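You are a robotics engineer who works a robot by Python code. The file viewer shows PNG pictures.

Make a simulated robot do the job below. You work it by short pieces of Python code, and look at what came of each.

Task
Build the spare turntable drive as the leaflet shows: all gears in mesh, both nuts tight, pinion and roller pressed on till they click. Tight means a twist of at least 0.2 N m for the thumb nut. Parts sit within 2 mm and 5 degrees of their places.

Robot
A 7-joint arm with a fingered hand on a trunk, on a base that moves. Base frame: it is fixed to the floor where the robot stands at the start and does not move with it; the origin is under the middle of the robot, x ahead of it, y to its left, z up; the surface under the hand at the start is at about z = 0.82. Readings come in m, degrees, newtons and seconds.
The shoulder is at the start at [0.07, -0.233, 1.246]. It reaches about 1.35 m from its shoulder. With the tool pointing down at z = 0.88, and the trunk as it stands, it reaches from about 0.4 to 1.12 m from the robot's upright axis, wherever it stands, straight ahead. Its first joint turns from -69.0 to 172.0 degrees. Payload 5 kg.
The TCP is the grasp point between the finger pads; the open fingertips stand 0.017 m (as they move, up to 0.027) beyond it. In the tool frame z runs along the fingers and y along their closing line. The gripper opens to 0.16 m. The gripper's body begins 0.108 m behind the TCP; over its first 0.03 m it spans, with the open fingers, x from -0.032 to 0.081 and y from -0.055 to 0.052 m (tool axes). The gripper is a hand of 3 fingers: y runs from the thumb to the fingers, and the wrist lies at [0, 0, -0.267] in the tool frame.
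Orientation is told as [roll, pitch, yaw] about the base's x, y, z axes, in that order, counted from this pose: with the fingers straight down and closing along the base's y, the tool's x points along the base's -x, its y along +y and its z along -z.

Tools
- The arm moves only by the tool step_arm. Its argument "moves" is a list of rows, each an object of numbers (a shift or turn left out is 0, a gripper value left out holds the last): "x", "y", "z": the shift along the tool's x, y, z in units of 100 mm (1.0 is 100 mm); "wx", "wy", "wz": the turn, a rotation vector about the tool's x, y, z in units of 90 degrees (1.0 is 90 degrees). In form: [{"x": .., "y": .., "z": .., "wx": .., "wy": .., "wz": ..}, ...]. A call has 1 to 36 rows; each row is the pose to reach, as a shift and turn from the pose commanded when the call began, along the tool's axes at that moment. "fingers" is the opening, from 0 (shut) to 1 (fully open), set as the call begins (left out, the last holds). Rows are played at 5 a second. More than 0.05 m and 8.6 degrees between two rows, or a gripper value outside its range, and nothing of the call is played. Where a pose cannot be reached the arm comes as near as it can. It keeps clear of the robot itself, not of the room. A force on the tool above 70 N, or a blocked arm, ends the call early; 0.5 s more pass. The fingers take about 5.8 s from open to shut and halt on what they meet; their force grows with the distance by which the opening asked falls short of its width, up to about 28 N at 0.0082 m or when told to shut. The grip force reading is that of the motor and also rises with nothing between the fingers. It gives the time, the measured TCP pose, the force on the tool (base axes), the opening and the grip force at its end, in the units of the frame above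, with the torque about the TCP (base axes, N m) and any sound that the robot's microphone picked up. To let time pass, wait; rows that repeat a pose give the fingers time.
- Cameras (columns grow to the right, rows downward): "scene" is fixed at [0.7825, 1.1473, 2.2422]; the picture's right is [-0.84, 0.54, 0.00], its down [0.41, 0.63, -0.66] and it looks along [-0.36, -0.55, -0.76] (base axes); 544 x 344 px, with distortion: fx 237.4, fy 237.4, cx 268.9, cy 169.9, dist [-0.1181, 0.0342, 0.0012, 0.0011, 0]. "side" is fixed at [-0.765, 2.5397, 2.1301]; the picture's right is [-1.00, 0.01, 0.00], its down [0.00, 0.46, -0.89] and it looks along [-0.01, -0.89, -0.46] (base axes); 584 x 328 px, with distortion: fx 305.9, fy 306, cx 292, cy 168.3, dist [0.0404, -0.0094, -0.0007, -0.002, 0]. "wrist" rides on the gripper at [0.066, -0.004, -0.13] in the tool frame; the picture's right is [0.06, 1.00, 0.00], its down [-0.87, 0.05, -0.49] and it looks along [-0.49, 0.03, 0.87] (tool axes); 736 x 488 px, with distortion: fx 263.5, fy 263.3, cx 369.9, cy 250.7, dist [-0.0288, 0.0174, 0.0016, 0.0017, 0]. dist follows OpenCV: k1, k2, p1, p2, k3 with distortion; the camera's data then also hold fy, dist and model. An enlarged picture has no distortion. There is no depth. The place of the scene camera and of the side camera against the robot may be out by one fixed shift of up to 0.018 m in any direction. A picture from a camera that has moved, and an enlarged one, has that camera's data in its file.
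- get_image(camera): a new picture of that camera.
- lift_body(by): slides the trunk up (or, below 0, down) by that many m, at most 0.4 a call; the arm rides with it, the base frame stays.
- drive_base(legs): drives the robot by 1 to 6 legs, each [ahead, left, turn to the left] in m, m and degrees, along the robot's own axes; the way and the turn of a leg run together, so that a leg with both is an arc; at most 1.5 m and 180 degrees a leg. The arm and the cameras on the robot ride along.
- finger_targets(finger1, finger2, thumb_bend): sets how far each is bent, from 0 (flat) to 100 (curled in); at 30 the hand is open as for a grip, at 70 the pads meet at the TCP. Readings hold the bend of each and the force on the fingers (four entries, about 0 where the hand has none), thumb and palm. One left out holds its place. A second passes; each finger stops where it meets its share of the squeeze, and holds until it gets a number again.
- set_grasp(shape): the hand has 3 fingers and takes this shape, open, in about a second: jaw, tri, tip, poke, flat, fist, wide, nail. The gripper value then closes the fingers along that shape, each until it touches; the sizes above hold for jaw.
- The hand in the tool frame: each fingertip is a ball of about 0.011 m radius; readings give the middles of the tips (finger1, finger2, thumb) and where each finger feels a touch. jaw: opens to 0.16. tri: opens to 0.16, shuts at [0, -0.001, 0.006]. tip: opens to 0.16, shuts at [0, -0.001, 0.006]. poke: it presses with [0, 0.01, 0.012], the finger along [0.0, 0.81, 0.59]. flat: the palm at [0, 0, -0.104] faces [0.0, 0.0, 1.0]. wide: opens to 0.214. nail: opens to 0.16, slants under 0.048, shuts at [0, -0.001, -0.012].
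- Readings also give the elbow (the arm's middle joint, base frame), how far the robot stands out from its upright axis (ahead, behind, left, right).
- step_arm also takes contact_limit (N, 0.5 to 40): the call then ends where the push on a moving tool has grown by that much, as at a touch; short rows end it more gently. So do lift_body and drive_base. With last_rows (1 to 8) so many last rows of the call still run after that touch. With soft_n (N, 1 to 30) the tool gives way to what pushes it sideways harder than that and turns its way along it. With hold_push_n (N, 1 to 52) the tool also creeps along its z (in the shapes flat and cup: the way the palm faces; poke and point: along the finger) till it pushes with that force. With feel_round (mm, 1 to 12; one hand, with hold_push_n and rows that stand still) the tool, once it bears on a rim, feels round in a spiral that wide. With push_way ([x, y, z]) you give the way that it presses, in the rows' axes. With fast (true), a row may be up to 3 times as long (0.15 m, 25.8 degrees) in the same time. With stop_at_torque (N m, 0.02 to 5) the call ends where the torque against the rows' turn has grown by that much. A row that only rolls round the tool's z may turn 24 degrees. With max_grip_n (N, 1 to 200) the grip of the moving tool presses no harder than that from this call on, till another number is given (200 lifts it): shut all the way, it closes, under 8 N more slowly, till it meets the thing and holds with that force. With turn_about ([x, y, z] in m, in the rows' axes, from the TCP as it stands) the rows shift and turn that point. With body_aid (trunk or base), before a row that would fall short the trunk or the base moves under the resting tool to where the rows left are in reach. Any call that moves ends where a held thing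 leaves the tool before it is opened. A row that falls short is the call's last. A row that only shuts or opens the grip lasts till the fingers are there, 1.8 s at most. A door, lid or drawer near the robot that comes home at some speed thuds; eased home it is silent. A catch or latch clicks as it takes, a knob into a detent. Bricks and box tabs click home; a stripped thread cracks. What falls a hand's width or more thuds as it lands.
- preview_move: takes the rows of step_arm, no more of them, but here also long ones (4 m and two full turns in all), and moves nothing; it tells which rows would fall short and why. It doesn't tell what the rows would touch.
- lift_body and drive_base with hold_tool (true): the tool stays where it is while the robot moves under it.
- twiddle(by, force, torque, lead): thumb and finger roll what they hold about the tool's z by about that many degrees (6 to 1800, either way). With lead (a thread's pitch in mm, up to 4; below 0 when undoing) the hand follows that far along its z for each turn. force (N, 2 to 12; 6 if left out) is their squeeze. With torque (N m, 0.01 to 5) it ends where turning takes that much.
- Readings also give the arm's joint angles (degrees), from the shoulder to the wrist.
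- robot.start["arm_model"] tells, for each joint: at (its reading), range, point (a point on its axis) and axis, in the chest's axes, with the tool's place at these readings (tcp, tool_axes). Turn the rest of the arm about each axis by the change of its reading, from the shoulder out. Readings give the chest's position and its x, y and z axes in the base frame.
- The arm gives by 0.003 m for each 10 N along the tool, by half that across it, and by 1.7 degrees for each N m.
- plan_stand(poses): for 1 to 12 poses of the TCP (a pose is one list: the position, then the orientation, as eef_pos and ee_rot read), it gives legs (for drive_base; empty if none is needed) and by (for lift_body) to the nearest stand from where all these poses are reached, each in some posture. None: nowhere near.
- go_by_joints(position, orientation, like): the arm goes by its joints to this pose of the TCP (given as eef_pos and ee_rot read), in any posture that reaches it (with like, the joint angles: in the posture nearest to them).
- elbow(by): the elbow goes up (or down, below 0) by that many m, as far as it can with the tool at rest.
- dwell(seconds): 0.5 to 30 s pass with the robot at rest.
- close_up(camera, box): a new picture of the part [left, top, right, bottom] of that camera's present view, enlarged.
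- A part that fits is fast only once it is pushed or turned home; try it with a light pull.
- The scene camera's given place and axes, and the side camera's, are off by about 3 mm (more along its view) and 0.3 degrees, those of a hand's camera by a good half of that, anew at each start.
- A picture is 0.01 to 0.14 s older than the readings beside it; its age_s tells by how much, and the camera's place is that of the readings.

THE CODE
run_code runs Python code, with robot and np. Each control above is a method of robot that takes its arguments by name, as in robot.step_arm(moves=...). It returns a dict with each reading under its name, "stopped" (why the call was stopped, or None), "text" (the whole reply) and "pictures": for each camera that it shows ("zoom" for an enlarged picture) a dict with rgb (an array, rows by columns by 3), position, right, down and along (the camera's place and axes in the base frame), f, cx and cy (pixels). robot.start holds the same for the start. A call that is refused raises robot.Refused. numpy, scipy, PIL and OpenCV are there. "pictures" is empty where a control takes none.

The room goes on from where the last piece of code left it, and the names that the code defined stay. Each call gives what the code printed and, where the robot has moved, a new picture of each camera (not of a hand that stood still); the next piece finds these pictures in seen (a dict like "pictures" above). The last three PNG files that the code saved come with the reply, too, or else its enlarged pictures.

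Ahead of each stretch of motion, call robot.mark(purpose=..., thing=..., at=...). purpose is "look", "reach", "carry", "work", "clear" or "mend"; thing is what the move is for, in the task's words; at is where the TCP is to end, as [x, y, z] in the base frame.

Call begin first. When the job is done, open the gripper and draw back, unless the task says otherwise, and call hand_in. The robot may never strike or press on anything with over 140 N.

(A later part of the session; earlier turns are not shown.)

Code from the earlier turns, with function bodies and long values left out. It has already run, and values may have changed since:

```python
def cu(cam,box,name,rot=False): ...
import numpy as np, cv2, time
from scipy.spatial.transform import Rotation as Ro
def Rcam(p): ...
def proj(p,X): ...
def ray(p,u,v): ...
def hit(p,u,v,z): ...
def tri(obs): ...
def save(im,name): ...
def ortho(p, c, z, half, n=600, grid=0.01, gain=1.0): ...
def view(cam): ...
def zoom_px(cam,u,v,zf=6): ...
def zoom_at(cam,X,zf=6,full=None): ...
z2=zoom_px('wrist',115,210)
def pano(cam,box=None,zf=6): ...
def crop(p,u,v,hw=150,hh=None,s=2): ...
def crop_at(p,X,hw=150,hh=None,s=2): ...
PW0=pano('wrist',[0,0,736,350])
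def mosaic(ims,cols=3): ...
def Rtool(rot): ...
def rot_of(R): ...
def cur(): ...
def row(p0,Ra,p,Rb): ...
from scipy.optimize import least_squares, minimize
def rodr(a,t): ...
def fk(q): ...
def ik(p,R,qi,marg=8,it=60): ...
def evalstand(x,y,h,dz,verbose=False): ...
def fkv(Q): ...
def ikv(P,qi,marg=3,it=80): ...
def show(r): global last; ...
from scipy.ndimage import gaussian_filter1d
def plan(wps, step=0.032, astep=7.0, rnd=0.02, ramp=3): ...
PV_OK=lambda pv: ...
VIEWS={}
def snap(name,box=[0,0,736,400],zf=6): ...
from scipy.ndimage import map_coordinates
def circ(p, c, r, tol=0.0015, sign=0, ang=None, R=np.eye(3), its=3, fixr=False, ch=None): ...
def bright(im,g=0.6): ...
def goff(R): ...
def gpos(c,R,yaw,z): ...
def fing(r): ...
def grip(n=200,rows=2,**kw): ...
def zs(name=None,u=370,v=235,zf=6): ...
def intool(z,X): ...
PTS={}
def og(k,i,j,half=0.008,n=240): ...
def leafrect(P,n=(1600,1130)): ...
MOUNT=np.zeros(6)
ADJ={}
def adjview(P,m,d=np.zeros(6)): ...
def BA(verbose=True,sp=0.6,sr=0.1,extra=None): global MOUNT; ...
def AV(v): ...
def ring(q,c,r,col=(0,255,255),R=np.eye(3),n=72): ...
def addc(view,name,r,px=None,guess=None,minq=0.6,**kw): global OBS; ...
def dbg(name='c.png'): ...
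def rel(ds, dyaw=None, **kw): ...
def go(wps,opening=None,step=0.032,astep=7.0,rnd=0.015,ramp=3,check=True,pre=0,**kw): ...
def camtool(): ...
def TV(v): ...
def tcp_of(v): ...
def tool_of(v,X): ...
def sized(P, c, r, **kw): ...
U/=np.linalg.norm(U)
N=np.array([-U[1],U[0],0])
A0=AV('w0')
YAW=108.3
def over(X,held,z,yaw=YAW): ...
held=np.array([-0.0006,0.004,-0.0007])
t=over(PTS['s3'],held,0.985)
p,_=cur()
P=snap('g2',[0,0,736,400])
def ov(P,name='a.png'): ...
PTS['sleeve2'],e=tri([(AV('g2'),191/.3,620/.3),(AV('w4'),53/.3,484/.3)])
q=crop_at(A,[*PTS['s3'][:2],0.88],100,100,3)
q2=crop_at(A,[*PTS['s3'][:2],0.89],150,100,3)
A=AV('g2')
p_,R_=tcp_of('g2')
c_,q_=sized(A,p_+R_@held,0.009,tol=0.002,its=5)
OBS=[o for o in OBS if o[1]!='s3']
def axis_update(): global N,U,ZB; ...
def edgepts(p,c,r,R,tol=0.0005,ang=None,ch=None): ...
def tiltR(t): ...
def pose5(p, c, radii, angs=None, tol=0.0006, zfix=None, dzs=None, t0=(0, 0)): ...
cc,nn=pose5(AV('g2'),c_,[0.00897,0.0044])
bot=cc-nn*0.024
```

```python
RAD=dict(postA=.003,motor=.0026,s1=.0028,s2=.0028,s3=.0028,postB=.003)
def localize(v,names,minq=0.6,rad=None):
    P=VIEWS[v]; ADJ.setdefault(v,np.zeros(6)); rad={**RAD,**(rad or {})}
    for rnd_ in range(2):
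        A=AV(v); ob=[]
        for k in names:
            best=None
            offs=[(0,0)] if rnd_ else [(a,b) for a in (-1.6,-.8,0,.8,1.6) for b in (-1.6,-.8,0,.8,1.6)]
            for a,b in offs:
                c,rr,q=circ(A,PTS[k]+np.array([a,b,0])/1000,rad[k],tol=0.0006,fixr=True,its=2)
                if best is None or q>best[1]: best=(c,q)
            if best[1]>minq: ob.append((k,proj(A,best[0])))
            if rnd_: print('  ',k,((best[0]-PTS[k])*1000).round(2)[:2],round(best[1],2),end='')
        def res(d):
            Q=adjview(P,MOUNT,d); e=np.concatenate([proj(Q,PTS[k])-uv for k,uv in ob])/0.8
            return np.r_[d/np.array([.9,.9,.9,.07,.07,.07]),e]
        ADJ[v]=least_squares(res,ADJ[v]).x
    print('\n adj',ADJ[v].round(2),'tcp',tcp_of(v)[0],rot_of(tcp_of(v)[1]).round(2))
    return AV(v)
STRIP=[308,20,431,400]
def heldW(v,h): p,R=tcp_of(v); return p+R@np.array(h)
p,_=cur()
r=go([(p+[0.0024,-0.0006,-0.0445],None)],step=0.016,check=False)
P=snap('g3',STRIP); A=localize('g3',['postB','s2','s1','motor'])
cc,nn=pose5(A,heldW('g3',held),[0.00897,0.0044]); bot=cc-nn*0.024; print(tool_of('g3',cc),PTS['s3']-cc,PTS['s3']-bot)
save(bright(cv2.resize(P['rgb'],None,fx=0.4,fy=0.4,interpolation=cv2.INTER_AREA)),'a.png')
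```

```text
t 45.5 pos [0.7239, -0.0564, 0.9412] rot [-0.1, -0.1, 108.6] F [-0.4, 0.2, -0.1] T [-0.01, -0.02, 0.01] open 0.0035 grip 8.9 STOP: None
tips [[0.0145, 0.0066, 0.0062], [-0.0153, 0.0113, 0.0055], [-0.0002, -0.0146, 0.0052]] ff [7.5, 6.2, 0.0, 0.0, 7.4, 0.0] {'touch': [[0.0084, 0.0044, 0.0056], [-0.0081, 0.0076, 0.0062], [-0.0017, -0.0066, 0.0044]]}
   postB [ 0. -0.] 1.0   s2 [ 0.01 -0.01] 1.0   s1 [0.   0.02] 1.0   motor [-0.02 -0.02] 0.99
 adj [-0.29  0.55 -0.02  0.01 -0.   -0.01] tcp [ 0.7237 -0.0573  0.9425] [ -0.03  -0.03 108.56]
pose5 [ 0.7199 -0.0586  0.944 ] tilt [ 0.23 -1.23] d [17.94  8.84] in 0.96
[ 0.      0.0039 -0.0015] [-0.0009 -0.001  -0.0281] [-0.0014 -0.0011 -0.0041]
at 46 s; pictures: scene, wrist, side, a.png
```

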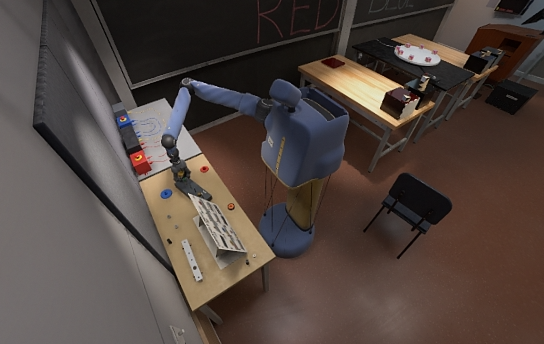

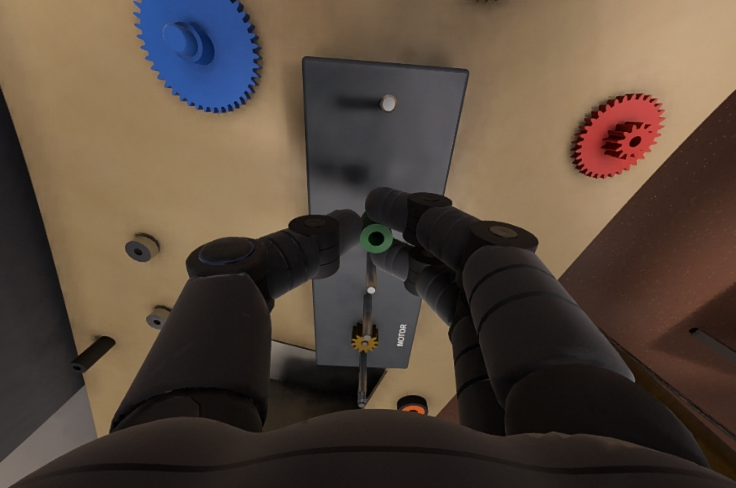

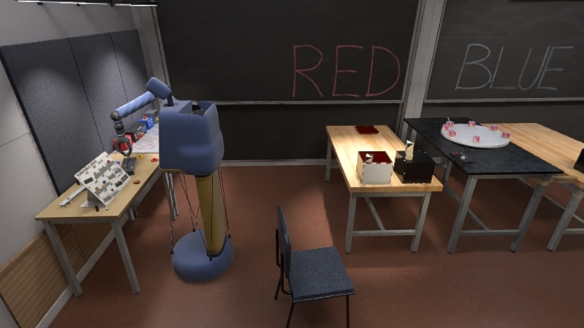

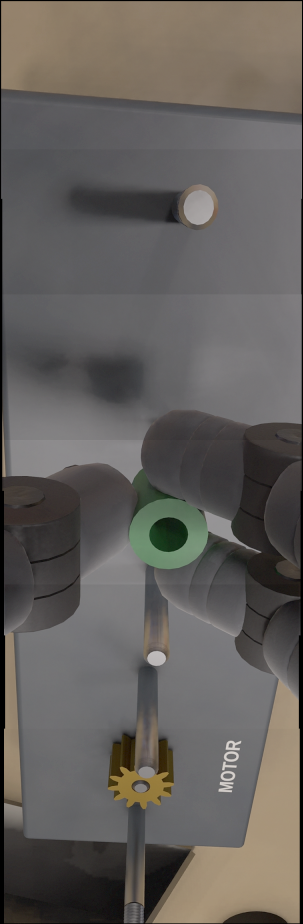

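```python
def lower(d,depth,first=(1.5,3,5,7.5),stp=4.5,**kw):
    zs_=[z for z in first if z<depth]; zs_+=list(np.linspace(zs_[-1] if zs_ else 0,depth,int(np.ceil((depth-(zs_[-1] if zs_ else 0))/stp))+1)[1:])
    return rel([[d[0],d[1],-z] for z in zs_],**kw)
r=lower([-1.2,-1.0],52.5,contact_limit=5)
z=zs('g_on',zf=3); save(bright(z['rgb']),'a.png')
```

```text
t 48.7 pos [0.7213, -0.059, 0.8907] rot [0.0, -0.1, 108.6] F [0.4, -0.5, 3.3] T [-0.04, 0.01, 0.0] open 0.0033 grip 9.0 STOP: None
tips [[0.0145, 0.0066, 0.0062], [-0.0153, 0.0113, 0.0055], [-0.0002, -0.0146, 0.0052]] ff [7.8, 6.1, 0.1, 0.1, 7.8, 0.0] {'touch': [[0.0073, 0.0036, 0.0042], [-0.0075, 0.0069, 0.0063], [-0.0016, -0.0064, 0.0055]]}
at 49 s; pictures: scene, wrist, side, a.png
```

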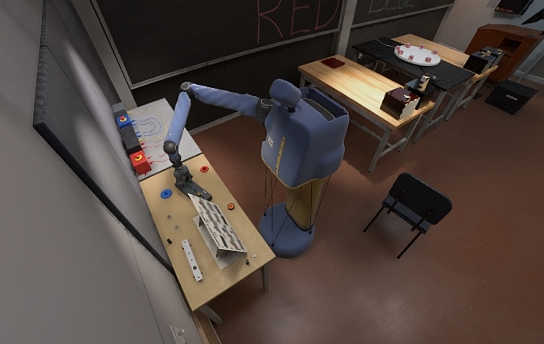

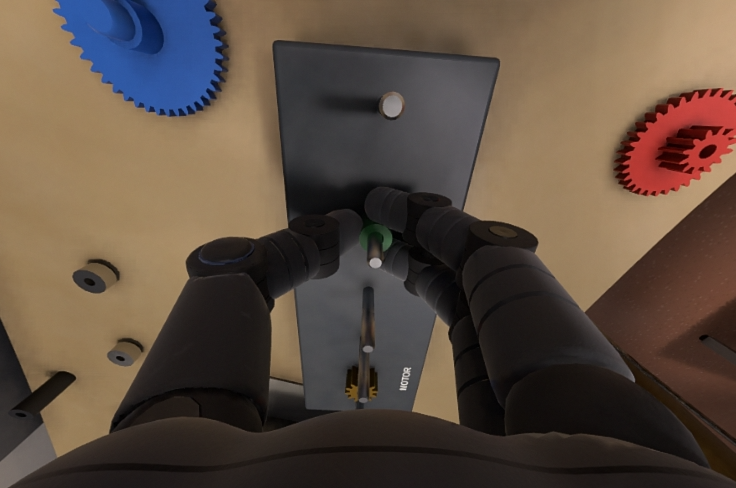

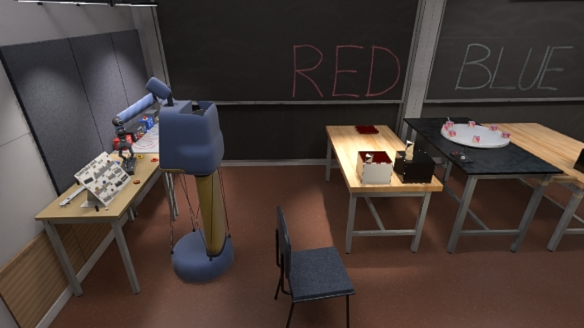

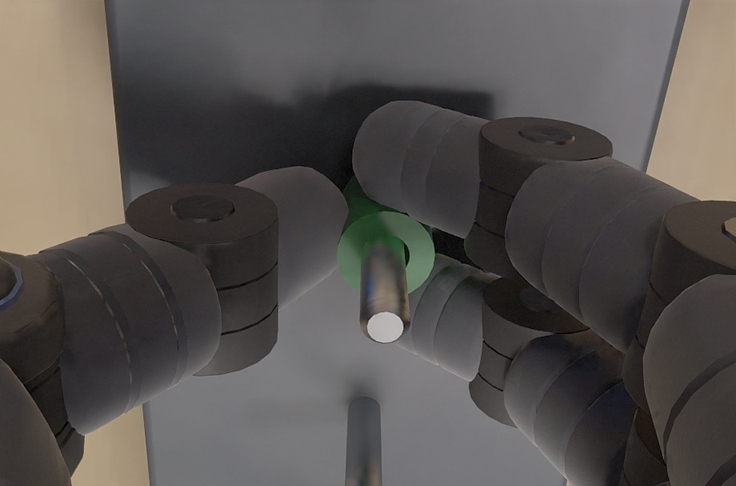

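```python
P=snap('g4'); A=localize('g4',['postB','s2','s1','s3'])
robot.mark(purpose='clear',thing='green spacer',at=[0.721,-0.059,0.97])
r=rel([[0,0,0]],opening=0.032)
def gpos2(c,off,yaw,z): return np.array([c[0],c[1],z])-Rtool([0,0,yaw])@np.array([off[0],off[1],0])
PTS['white']=circ(AV('w1'),[0.5625,0.651,0.8298],0.009,tol=0.002)[0]; print(PTS['white'])
g=gpos2(PTS['white'],(0.0007,0.004),-5,0.836)
robot.mark(purpose='reach',thing='white spacer',at=g.tolist())
p,_=cur()
r=go([([p[0],p[1],0.985],YAW),([0.55,0.13,0.99],None),([0.535,0.45,0.97],None),([g[0],g[1],0.93],-5),([g[0],g[1],0.875],-5)],step=0.04)
P=snap('h1'); ov(P)
```

```text
postB [ 0.04 -0.03] 1.0   s2 [ 0.09 -0.28] 1.0   s1 [ 0.07 -0.15] 0.49   s3 [-0.17  0.32] 1.0
 adj [ 0.11  0.61  0.14  0.14  0.03 -0.11] tcp [ 0.7219 -0.0586  0.8902] [  0.03  -0.15 108.53]
t 49.6 pos [0.721, -0.0595, 0.8903] rot [-0.1, -0.1, 108.6] F [-0.1, -0.1, 0.4] T [-0.01, 0.0, 0.0] open 0.0339 grip 0.1 STOP: None
tips [[0.0152, 0.0274, 0.006], [-0.0148, 0.0264, 0.0058], [0.0008, -0.0291, 0.0044]] ff [0.0, 0.0, 0.0, 0.0, 0.0, 0.0] {'mean force': [0.59, -0.11, 0.77]}
[0.5621 0.6508 0.8298]
t 55.3 pos [0.5623, 0.6478, 0.8744] rot [-0.2, 0.0, -5.2] F [0.7, 0.4, 0.3] T [0.05, 0.01, 0.02] open 0.0339 grip 0.0 STOP: None
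tips [[0.0152, 0.0274, 0.006], [-0.0148, 0.0264, 0.0058], [0.0004, -0.0283, 0.0049]] ff [0.0, 0.1, 0.1, 0.0, 0.0, 0.1] {}
at 55 s; pictures: scene, wrist, side, a.png
```

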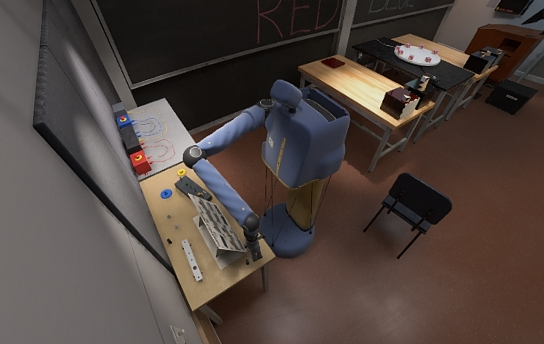

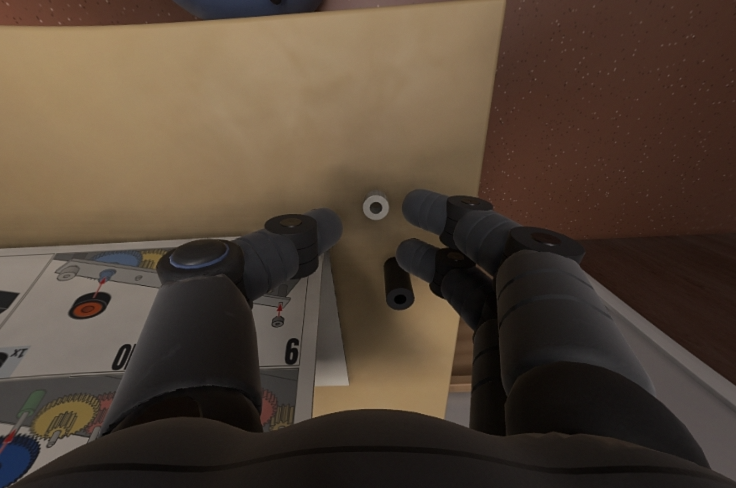

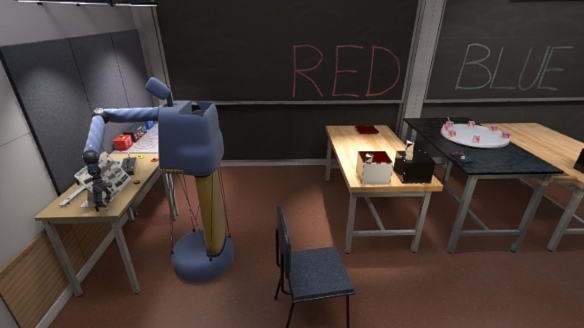

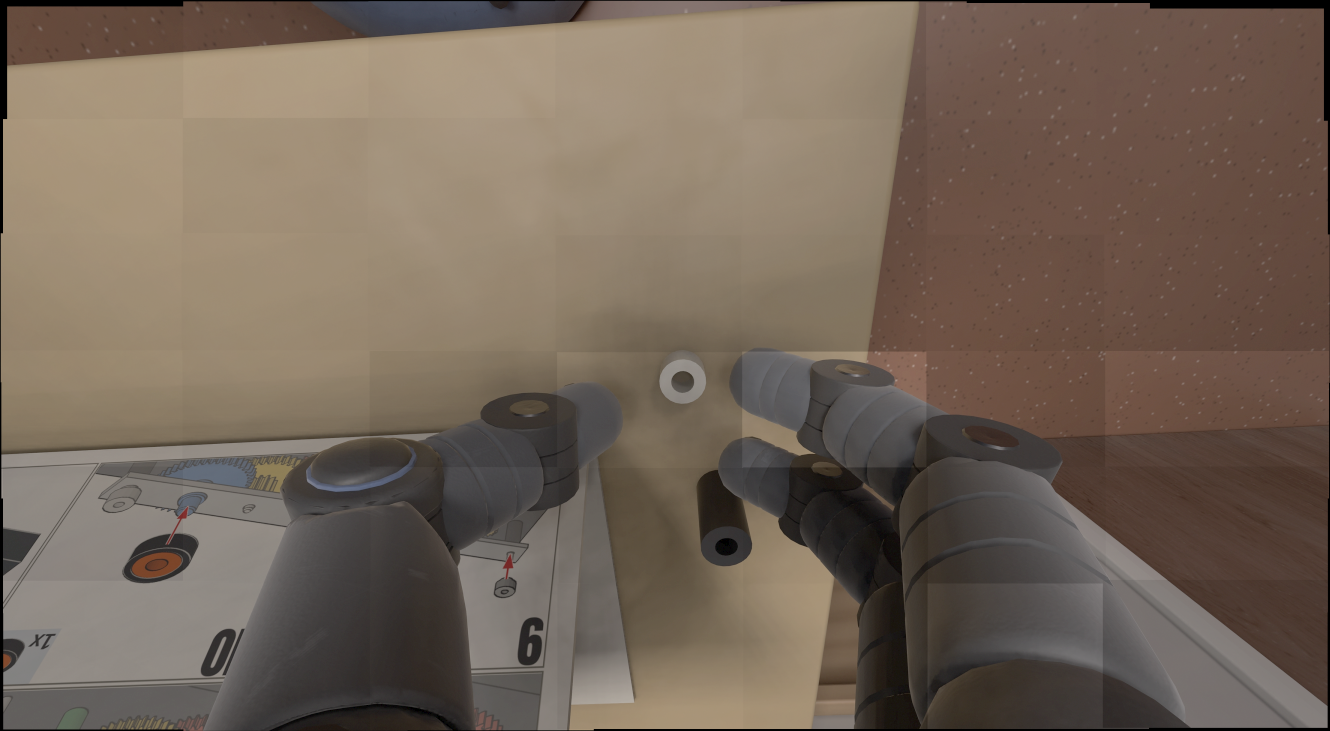

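```python
addc('h1','white',0.009,px=(682,381),tol=0.001); addc('h1','sleeve1',0.01,px=(726,546),tol=0.001)
PTS['sleeve1']=np.array([0.619,0.666,0.86])
for v in ('w0','w1'):
    addc(v,'white',0.009,tol=0.002,its=4); addc(v,'sleeve1',0.0044,tol=0.002,its=4); addc(v,'s3',.0028,guess=PTS['s3']+[0,0,0.001],tol=0.0005,fixr=True,minq=0.35)
ADJ['g4']=np.array([0.1,0.6,0.1,0.1,0,0])
for k in ('postB','s2','s3'): addc('g4',k,RAD[k],tol=0.001,fixr=True,its=4)
addc('g4','red',0.0042,tol=0.002,its=4); addc('g4','nut1',0.0043,tol=0.002,its=4); addc('g4','nut2',0.0043,tol=0.002,its=4); addc('g4','sleeve2',0.0043,tol=0.003,its=5)
BA(sp=0.8,sr=0.06); axis_update(); dbg()
A=AV('h1'); cc,nn=pose5(A,PTS['white'],[0.00897,0.0044]); print(tool_of('h1',cc),tool_of('h1',PTS['white']),tcp_of('h1')[0],rot_of(tcp_of('h1')[1]))
```

```text
h1 white [0.5617 0.652  0.8298] 17.95 1.0
h1 sleeve1 [0.6183 0.6675 0.86  ] 19.87 0.92
w0 white [0.5621 0.6508 0.8298] 17.99 0.96
w0 sleeve1 [0.619  0.6663 0.86  ] 8.78 0.97
w0 s3 [ 0.7191 -0.0596  0.917 ] 5.6 0.66
w1 white [0.5621 0.6508 0.8298] 17.99 0.95
w1 sleeve1 [0.6191 0.6662 0.86  ] 8.78 0.97
w1 s3 [ 0.7191 -0.0595  0.917 ] 5.6 0.56
g4 postB [ 0.7394 -0.1208  0.9279] 6.0 1.0
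g4 s2 [ 0.7019 -0.0083  0.92  ] 5.6 1.0
g4 s3 [ 0.7189 -0.0595  0.916 ] 5.6 1.0
g4 red [ 0.5397 -0.1741  0.8438] 8.41 1.0
g4 nut1 [0.9233 0.1009 0.8339] 8.64 0.99
g4 nut2 [0.9038 0.2022 0.8338] 8.59 0.94
g4 sleeve2 [0.9789 0.2879 0.86  ] 0.23 1.0
cost 27.043733155618746 824 mount [ 0.4756  0.7042  1.0295  0.0749 -0.004  -0.0379] [0.7217 1.1994 2.029  0.0622 0.062  0.0987]
g1 [-0.51  1.05  0.46  0.02  0.01 -0.  ]
g2 [ 0.81 -0.26 -0.13 -0.05  0.03 -0.  ]
g4 [ 0.05  0.56  0.57  0.05 -0.04 -0.08]
h1 [-0.01 -0.15 -0.18 -0.    0.   -0.  ]
w0 [ 0.14  1.29  0.21  0.01  0.03 -0.01]
w1 [ 0.39 -0.79 -0.5   0.01 -0.01  0.01]
w2 [-0.52  1.02 -0.06  0.06 -0.02  0.02]
w3 [-0.12 -0.07 -0.41 -0.07  0.01  0.03]
w4 [ 0.22 -1.12 -0.36 -0.01 -0.07 -0.02]
w5 [-0.34 -0.33  0.4  -0.01  0.06  0.05]
green [530.5 -63.7 841.5] [0.9 0.9 2.2]
h1 [894.6 345.7 837.6] [1.1 1.8 2.5]
h2 [898.1 429.  837.3] [1.2 2.4 2.6]
motor [672.4  80.9 887.5] [0.6 0.6 2.2]
nut1 [924.4 101.2 833.5] [0.7 0.6 2.3]
nut2 [905.1 202.9 833.4] [0.7 0.7 2.3]
pinion [529.1 440.9 835.4] [0.7 0.8 2.3]
postA [660.4 117.1 927.7] [0.5 0.5 2.2]
postB [ 739.3 -121.   927.8] [0.8 0.8 2.2]
red [ 539.  -174.2  843.5] [1.1 1.  2.3]
roller [519.2 259.8 831.4] [0.6 0.7 2.3]
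s1 [686.4  38.5 919.6] [0.6 0.6 2.2]
s2 [701.8  -7.9 919.8] [0.7 0.7 2.2]
s3 [719.  -59.8 916.7] [0.7 0.7 2.2]
sleeve1 [619.3 667.5 858.6] [0.9 0.9 2.4]
sleeve2 [978.8 287.5 859.9] [0.9 1.1 2.3]
white [562.1 651.9 828.3] [0.9 0.9 2.4]
pose5 [0.5616 0.6519 0.8298] tilt [0.03 0.38] d [17.94  8.83] in 1.0
[0.0014 0.0045 0.0439] [0.0009 0.0045 0.0453] [0.5625 0.6475 0.8737] [-0.1801 -0.0973 -5.3724]
at 55 s; pictures: c.png
```

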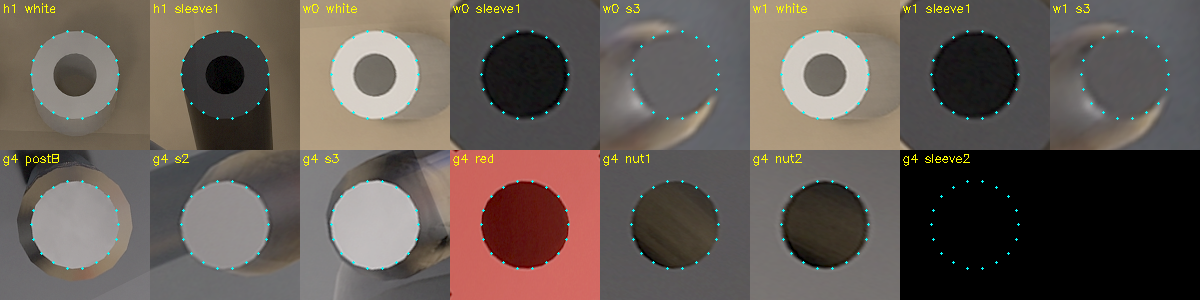

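```python
OBS=[o for o in OBS if o[:2]!=('g4','sleeve2')]
r=rel([[-0.4,0.3,-z] for z in (4,9,14,19,24,29,33,36,38,39,40,41,42,43)],contact_limit=2.5)
z=zs('h2'); save(bright(z['rgb']),'a.png')
A=AV('h2'); c_,q_=sized(A,PTS['white'],0.00897,tol=0.002,its=4); print(c_,q_,tool_of('h2',c_))
```

```text
t 57.7 pos [0.5634, 0.6501, 0.8385] rot [0.0, 0.1, -5.3] F [-0.3, 0.6, 1.6] T [0.02, 0.03, 0.0] open 0.0329 grip 0.1 STOP: stopped in row 10: the force on the tool changed by as much as was asked; the commanded pose now lies on the row's line, as far along as the tool got
tips [[0.0151, 0.0266, 0.0068], [-0.0148, 0.0264, 0.0058], [0.0004, -0.0283, 0.0049]] ff [1.8, 0.1, 0.1, 0.1, 0.0, 0.0] {'touch': [[0.0163, 0.0254, 0.0187], None, None], 'stopped in row 10': "the force on the tool changed by as much as was asked; the commanded pose now lies on the row's line, as far along as the tool got"}
[0.5625 0.6507 0.8304] 1.0 [0.0015 0.0021 0.0089]
at 58 s; pictures: scene, wrist, side, a.png
```

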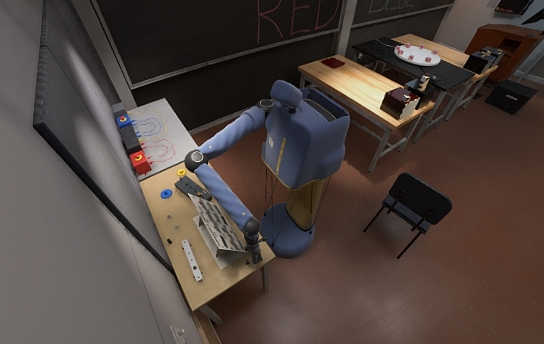

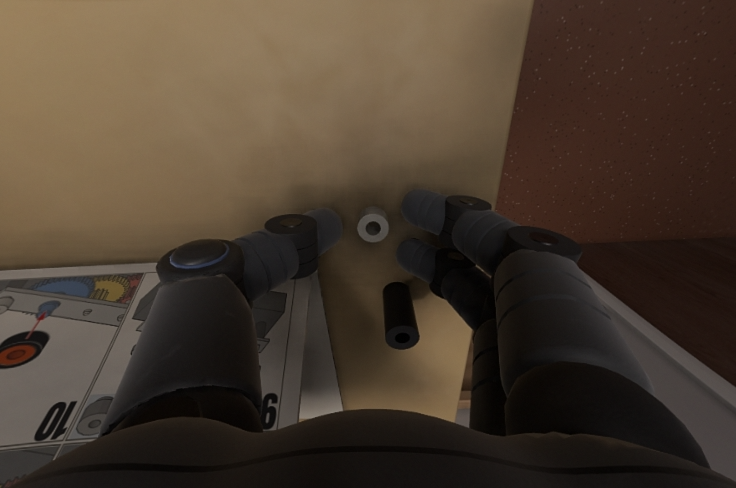

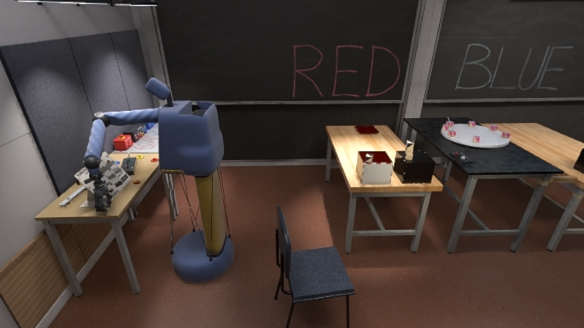

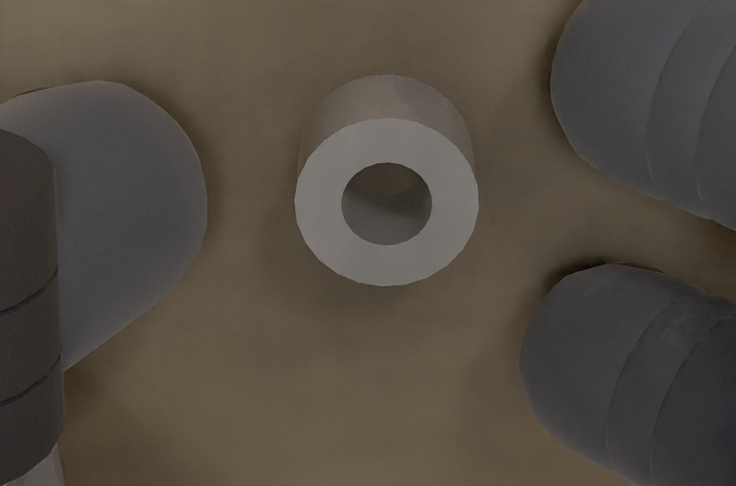

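```python
for h in (0.011,0.012,0.013): print(h,circ(A,c_-[0,0,h],0.00897,tol=0.001,ang=np.arange(125,235,3),fixr=True)[0]-c_)
r=rel([[-0.5,-1.8,0.3]]*3,opening=0.0,max_grip_n=6)
z=zs('h3'); save(bright(z['rgb']),'a.png')
A=AV('h3'); c_,q_=sized(A,c_,0.00897,tol=0.002,its=4); cc,nn=pose5(A,c_,[0.00897,0.0044]); print(tool_of('h3',cc))
```

```text
0.011 [-0.0003  0.     -0.011 ]
0.012 [ 0.     0.    -0.012]
0.013 [ 0.0004  0.     -0.013 ]
t 58.7 pos [0.5639, 0.6466, 0.8392] rot [-0.2, 0.0, -5.4] F [0.3, -0.7, 2.6] T [-0.04, -0.01, -0.01] open 0.0058 grip 0.0 STOP: None
tips [[0.0147, 0.013, 0.0069], [-0.015, 0.0152, 0.0075], [0.0003, -0.0161, 0.0049]] ff [0.5, 0.2, 0.0, 0.0, 3.1, 0.0] {'mean force': [-0.08, -0.66, 1.76], 'touch': [[0.0078, 0.0071, 0.0064], None, [0.0013, -0.0143, 0.0161]]}
pose5 [0.5637 0.6515 0.8306] tilt [-0.17 -0.02] d [17.94  8.86] in 0.87
[0.0005 0.0043 0.0093]
at 59 s; pictures: scene, wrist, side, a.png
```

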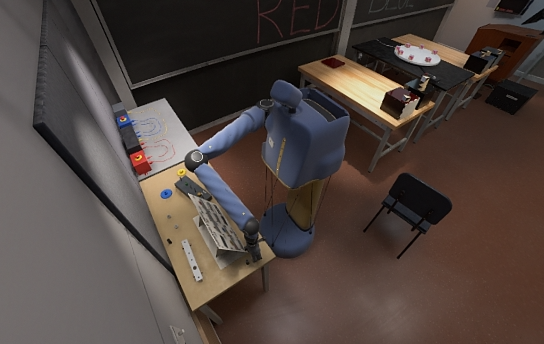

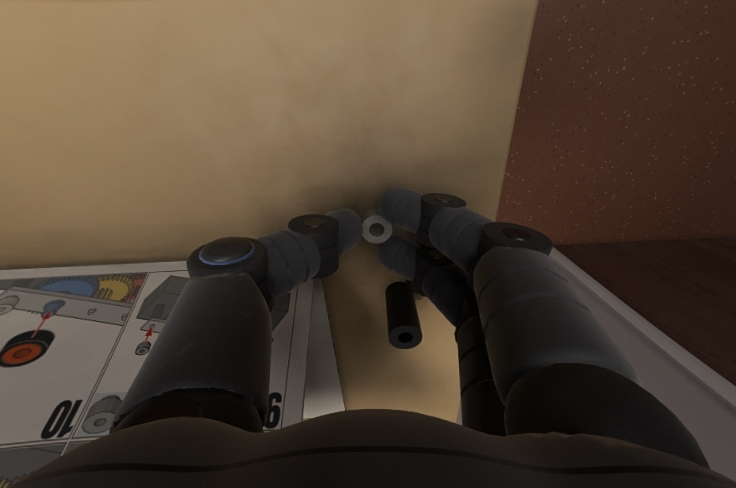

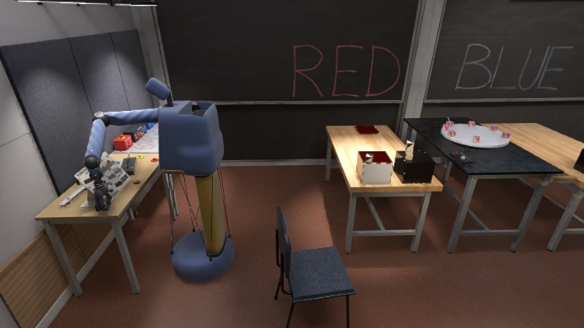

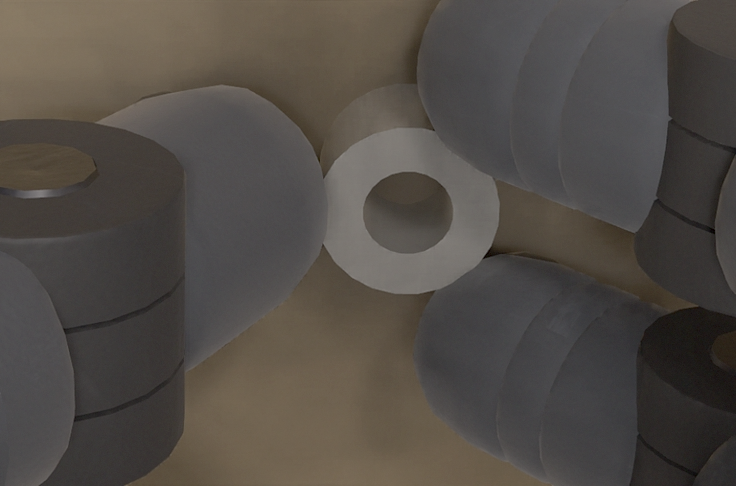

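```python
r=grip(6,2)
z=zs('h3'); save(bright(z['rgb']),'a.png')
A=AV('h3'); c_,q_=sized(A,c_,0.00897,tol=0.002,its=4); cc,nn=pose5(A,c_,[0.00897,0.0044]); print(tool_of('h3',cc))
```

```text
t 60.0 pos [0.564, 0.6463, 0.8387] rot [-0.1, 0.0, -5.4] F [-1.6, 0.5, 2.2] T [-0.02, 0.01, -0.01] open 0.0043 grip 6.0 STOP: None
tips [[0.0148, 0.0129, 0.006], [-0.0149, 0.0128, 0.0058], [-0.0003, -0.0144, 0.0044]] ff [3.2, 4.0, 0.1, 0.0, 8.0, 0.0] {'mean force': [0.16, -0.32, 1.32], 'touch': [[0.0086, 0.0077, 0.0071], [-0.0089, 0.0075, 0.0058], [0.0003, -0.0074, 0.0105]]}
pose5 [0.5642 0.6517 0.8305] tilt [ 0.92 -0.75] d [17.94  8.87] in 0.77
[0.0001 0.0047 0.0089]
at 60 s; pictures: scene, wrist, side, a.png
```

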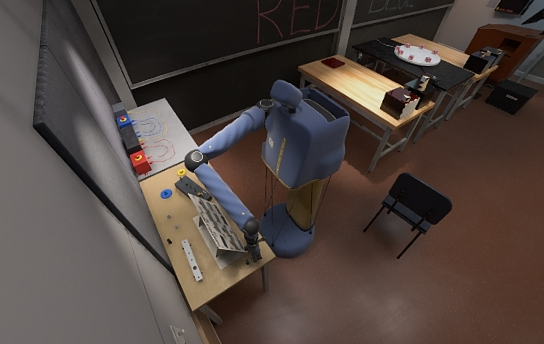

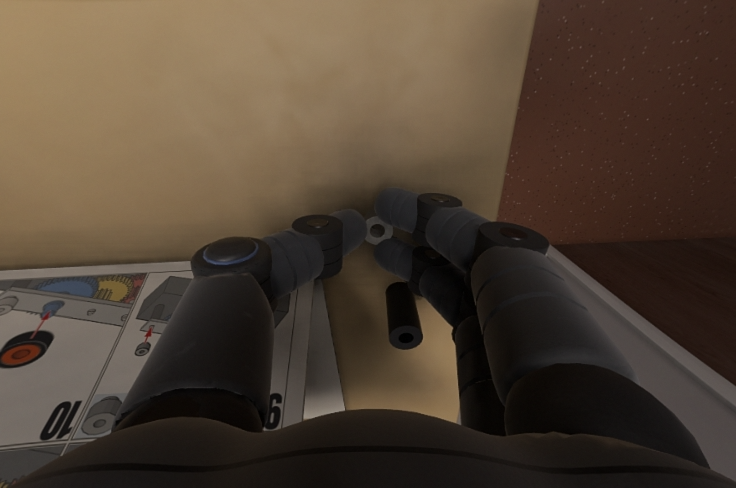

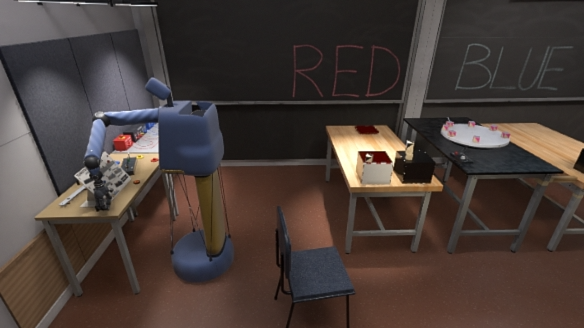

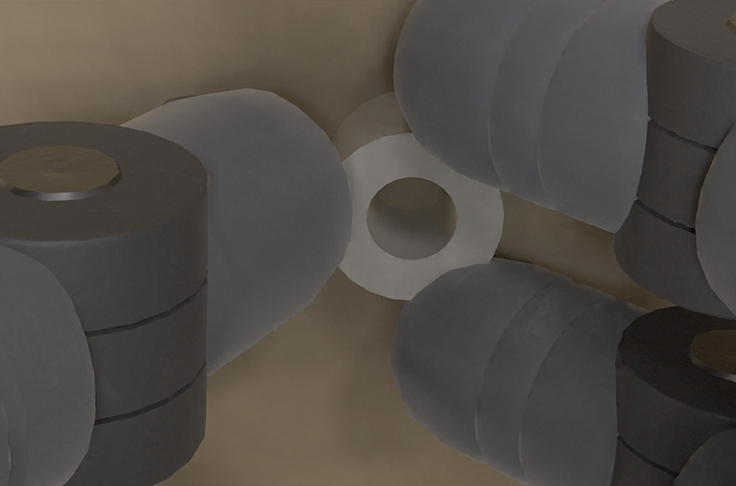

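```python
held=np.array([0.0001,0.0047,0.0089]); t=over(PTS['s2'],held,0.952)
robot.mark(purpose='carry',thing='white spacer',at=[t[0],t[1],0.889])
r=rel([[0,0,2],[0,0,6],[0,0,10]])
z=zs('h4'); save(bright(z['rgb']),'a.png')
A=AV('h4'); c_,q_=sized(A,heldW('h4',held),0.00442,tol=0.002,its=4); cc,nn=pose5(A,c_,[0.00897,0.0044]); print(tool_of('h4',cc))
```

```text
t 61.0 pos [0.565, 0.6456, 0.8469] rot [-0.1, 0.0, -5.4] F [-0.2, 0.3, -0.4] T [0.0, 0.07, -0.02] open 0.0042 grip 6.2 STOP: None
tips [[0.0148, 0.0129, 0.006], [-0.0149, 0.0128, 0.0058], [-0.0003, -0.0144, 0.0044]] ff [3.0, 3.6, 0.1, 0.0, 5.5, 0.0] {'touch': [[0.0081, 0.0069, 0.0066], [-0.0093, 0.0079, 0.0058], [0.0003, -0.0036, 0.0076]]}
pose5 [0.5651 0.6502 0.839 ] tilt [ 2.01 -1.11] d [17.94  8.87] in 0.76
[0.0002 0.0046 0.0089]
at 61 s; pictures: scene, wrist, side, a.png
```

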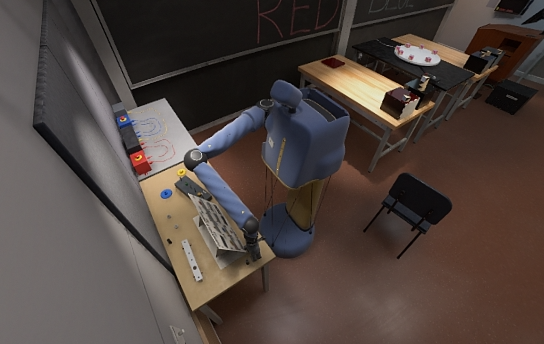

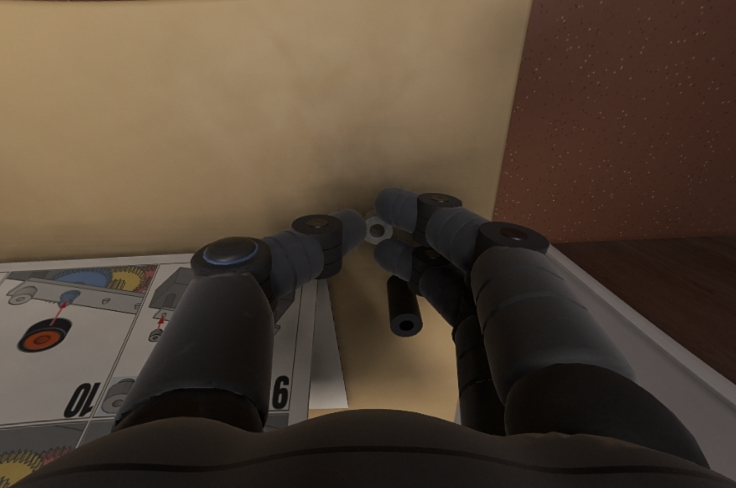

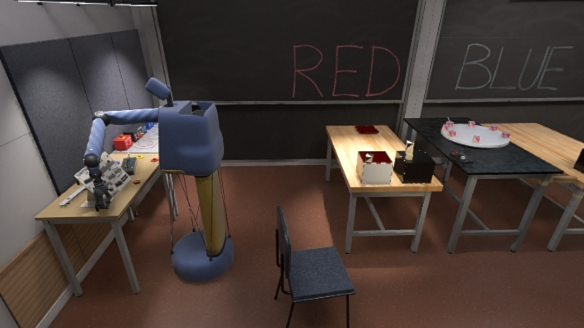

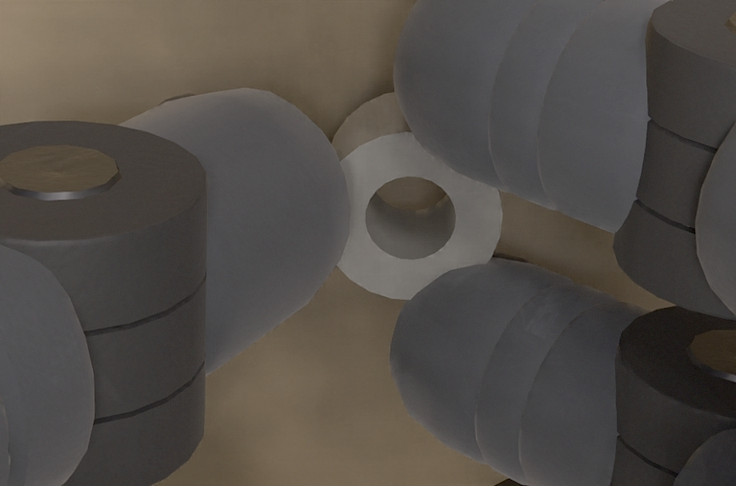

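```python
p,_=cur(); t=over(PTS['s2'],held,0.947)
r=go([([p[0]-0.003,p[1],0.905],-5),([0.535,0.48,0.94],None),([0.55,0.14,0.98],None),([t[0]-0.005,t[1]+0.003,0.99],YAW),(t,YAW)],step=0.034,rnd=0.012)
P=snap('h5',STRIP); A=localize('h5',['postB','s3','s1','motor','postA'])
c_,q_=sized(A,heldW('h5',held),0.00442,tol=0.002,its=4)
cc,nn=pose5(A,c_,[0.00897,0.0044]); bot=cc-nn*0.012; print(tool_of('h5',cc),PTS['s2']-cc,PTS['s2']-bot)
save(bright(crop_at(TV('h5'),[0,0.004,0.008],300,200,1.4)['rgb']),'a.png')
```

```text
t 67.6 pos [0.7097, -0.0063, 0.9483] rot [-0.3, 0.1, 108.6] F [0.4, 0.2, 0.1] T [-0.02, -0.02, 0.02] open 0.0042 grip 5.7 STOP: None
tips [[0.0148, 0.0129, 0.006], [-0.0149, 0.0128, 0.0058], [-0.0003, -0.0144, 0.0044]] ff [3.0, 3.5, 0.0, 0.1, 5.4, 0.0] {'touch': [[0.0079, 0.0071, 0.0064], [-0.009, 0.0069, 0.0069], [-0.0002, -0.0039, 0.0073]]}
   postB [0.8 0.8] 0.31   s3 [-0.04 -0.02] 1.0   s1 [0.02 0.02] 1.0   motor [0.04 0.05] 1.0   postA [-0.02 -0.01] 0.96
 adj [0.43 0.55 0.16 0.02 0.01 0.09] tcp [ 0.7098 -0.0062  0.9484] [ -0.22   0.09 108.59]
pose5 [ 0.7056 -0.0077  0.9394] tilt [0.15 2.43] d [17.94  8.87] in 0.72
[0.0001 0.0046 0.009 ] [-0.0037 -0.0001 -0.0196] [-0.0032 -0.0002 -0.0077]
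at 68 s; pictures: scene, wrist, side, a.png
```

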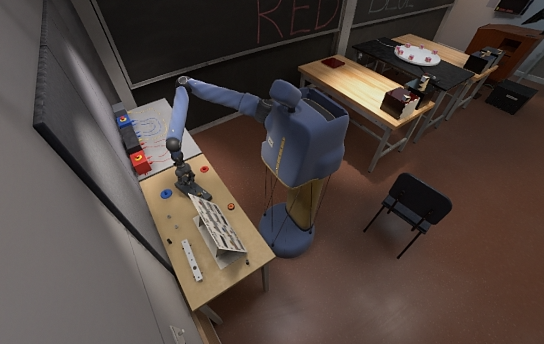

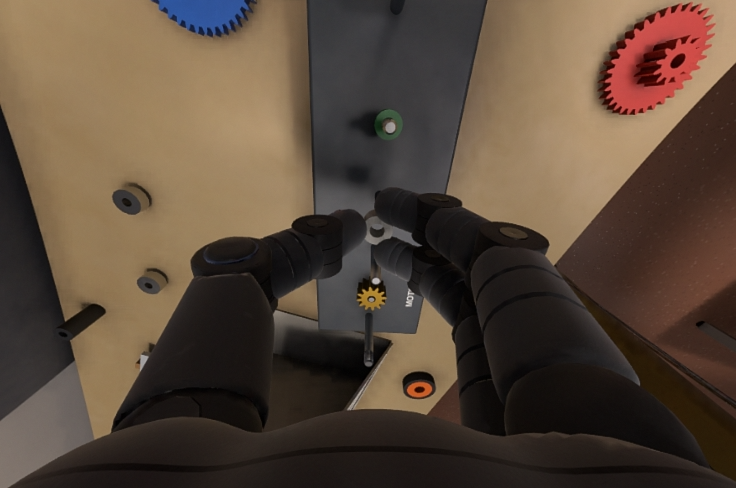

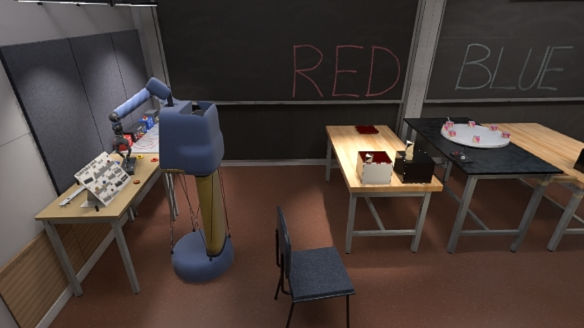

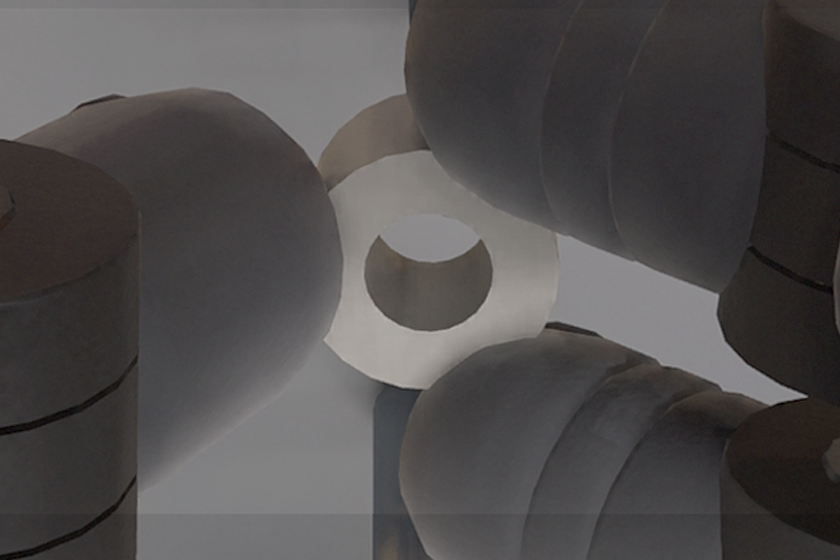

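```python
def check(v,names,target,radii,h,box=STRIP,angs=None,rsz=None,rad=None):
    P=snap(v,box); A=localize(v,names,rad=rad)
    c_,rr,q_=circ(A,heldW(v,held),rsz or radii[-1],tol=0.0015,its=4)
    cc,nn=pose5(A,c_,radii,angs); bot=cc-nn*h; T=PTS[target]
    print('in tool',tool_of(v,cc),'top off',((T-cc)*1000).round(2),'bottom off',((T-bot)*1000).round(2))
    return (T-cc)*1000,(T-bot)*1000
r=rel([[-1.6,-0.1,-2.5],[-2.9,-0.2,-5]])
a,b=check('h6',['s3','s1','motor','postA'],'s2',[0.00897,0.0044],0.012)
save(bright(crop_at(TV('h6'),[0,0.004,0.008],300,200,1.4)['rgb']),'a.png')
```

```text
t 68.4 pos [0.7055, -0.0049, 0.9425] rot [-0.3, 0.1, 108.6] F [-0.7, -0.1, -0.5] T [0.03, -0.01, 0.01] open 0.0042 grip 6.1 STOP: None
tips [[0.0148, 0.0129, 0.006], [-0.0149, 0.0128, 0.0058], [-0.0003, -0.0144, 0.0044]] ff [2.9, 3.5, 0.1, 0.0, 5.4, 0.0] {'touch': [[0.0078, 0.0074, 0.0065], [-0.0094, 0.0074, 0.0057], [0.0005, -0.0038, 0.0075]]}
   s3 [-0.01  0.  ] 1.0   s1 [0.03 0.  ] 1.0   motor [-0.04 -0.01] 1.0   postA [-0.01 -0.08] 0.96
 adj [-0.08 -0.07  1.26  0.03  0.01  0.02] tcp [ 0.7064 -0.0057  0.9434] [ -0.08   0.07 108.61]
pose5 [ 0.7022 -0.0075  0.9346] tilt [-0.07  2.4 ] d [17.94  8.85] in 0.74
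in tool [0.0003 0.0045 0.0087] top off [ -0.39  -0.41 -14.86] bottom off [ 0.11 -0.39 -2.87]
at 68 s; pictures: scene, wrist, side, a.png
```

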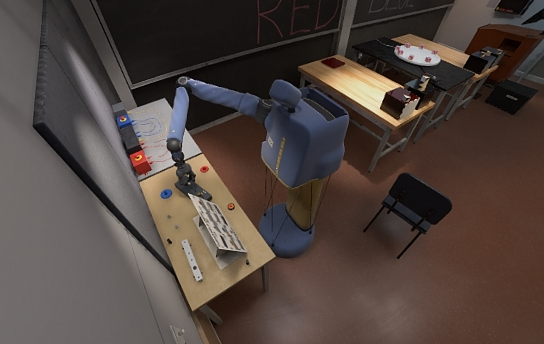

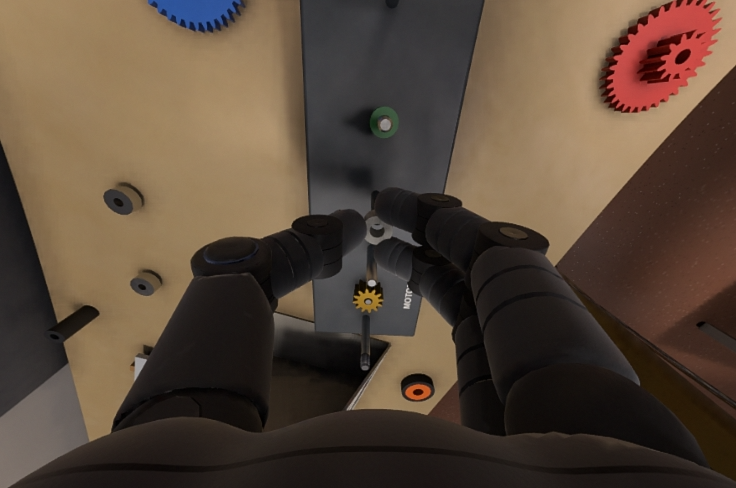

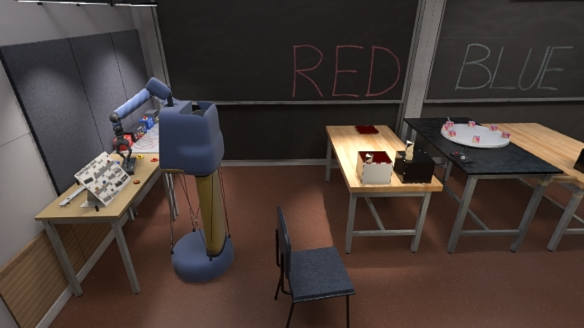

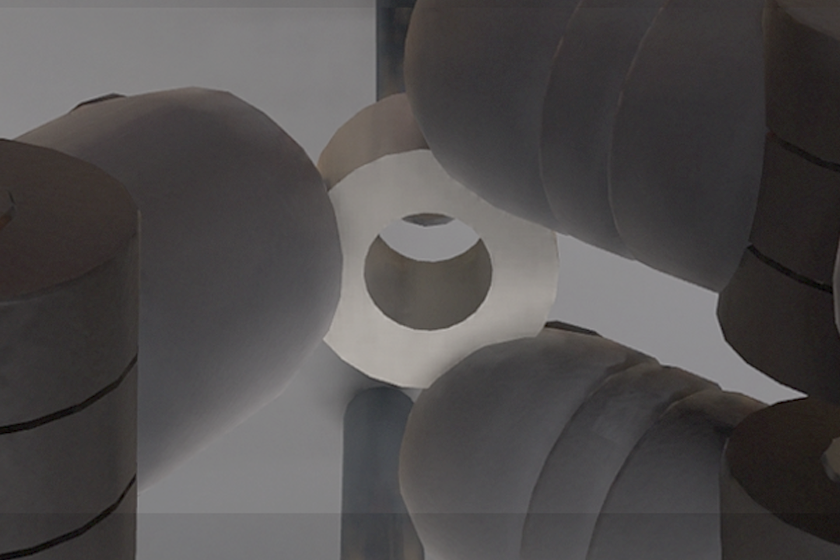

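```python
r=lower([-0.1,-0.3],54.8,contact_limit=4)
P=snap('h7'); A=localize('h7',['s3','s2','s1'])
save(bright(crop_at(TV('h7'),[0,0.004,0.0],500,350,0.8)['rgb']),'a.png')
print(circ(A,[*PTS['s2'][:2],ZB+0.012],0.009,tol=0.001))
save(mosaic([bright(ortho(AV(v),PTS['red'],z_,0.04,500,0.01)) for v,z_ in (('g4',0.8275),('g4',0.8435),('g2',0.8275),('g1',0.8275))],2),'b.png')
```

```text
t 71.9 pos [0.7065, -0.0061, 0.8892] rot [-0.3, 0.1, 108.6] F [2.7, -0.4, 1.6] T [0.03, -0.03, -0.02] open 0.0038 grip 6.0 STOP: None
tips [[0.0148, 0.0129, 0.006], [-0.0149, 0.0128, 0.0058], [-0.0003, -0.0144, 0.0044]] ff [3.8, 3.1, 0.0, 0.0, 7.9, 0.0] {'touch': [[0.0085, 0.0071, 0.007], [-0.0091, 0.0067, 0.0062], [0.0001, -0.005, 0.0081]]}
   s3 [-0.01 -0.01] 1.0   s2 [0.02 0.04] 1.0   s1 [-0.03  0.15] 0.94
 adj [ 0.18 -0.77 -0.32 -0.02 -0.01  0.02] tcp [ 0.7055 -0.0061  0.889 ] [ -0.25   0.16 108.61]
(array([ 0.7013, -0.0077,  0.8797]), np.float64(0.008972814929233464), 0.48333333333333334)
at 72 s; pictures: scene, wrist, side, a.png, b.png
```

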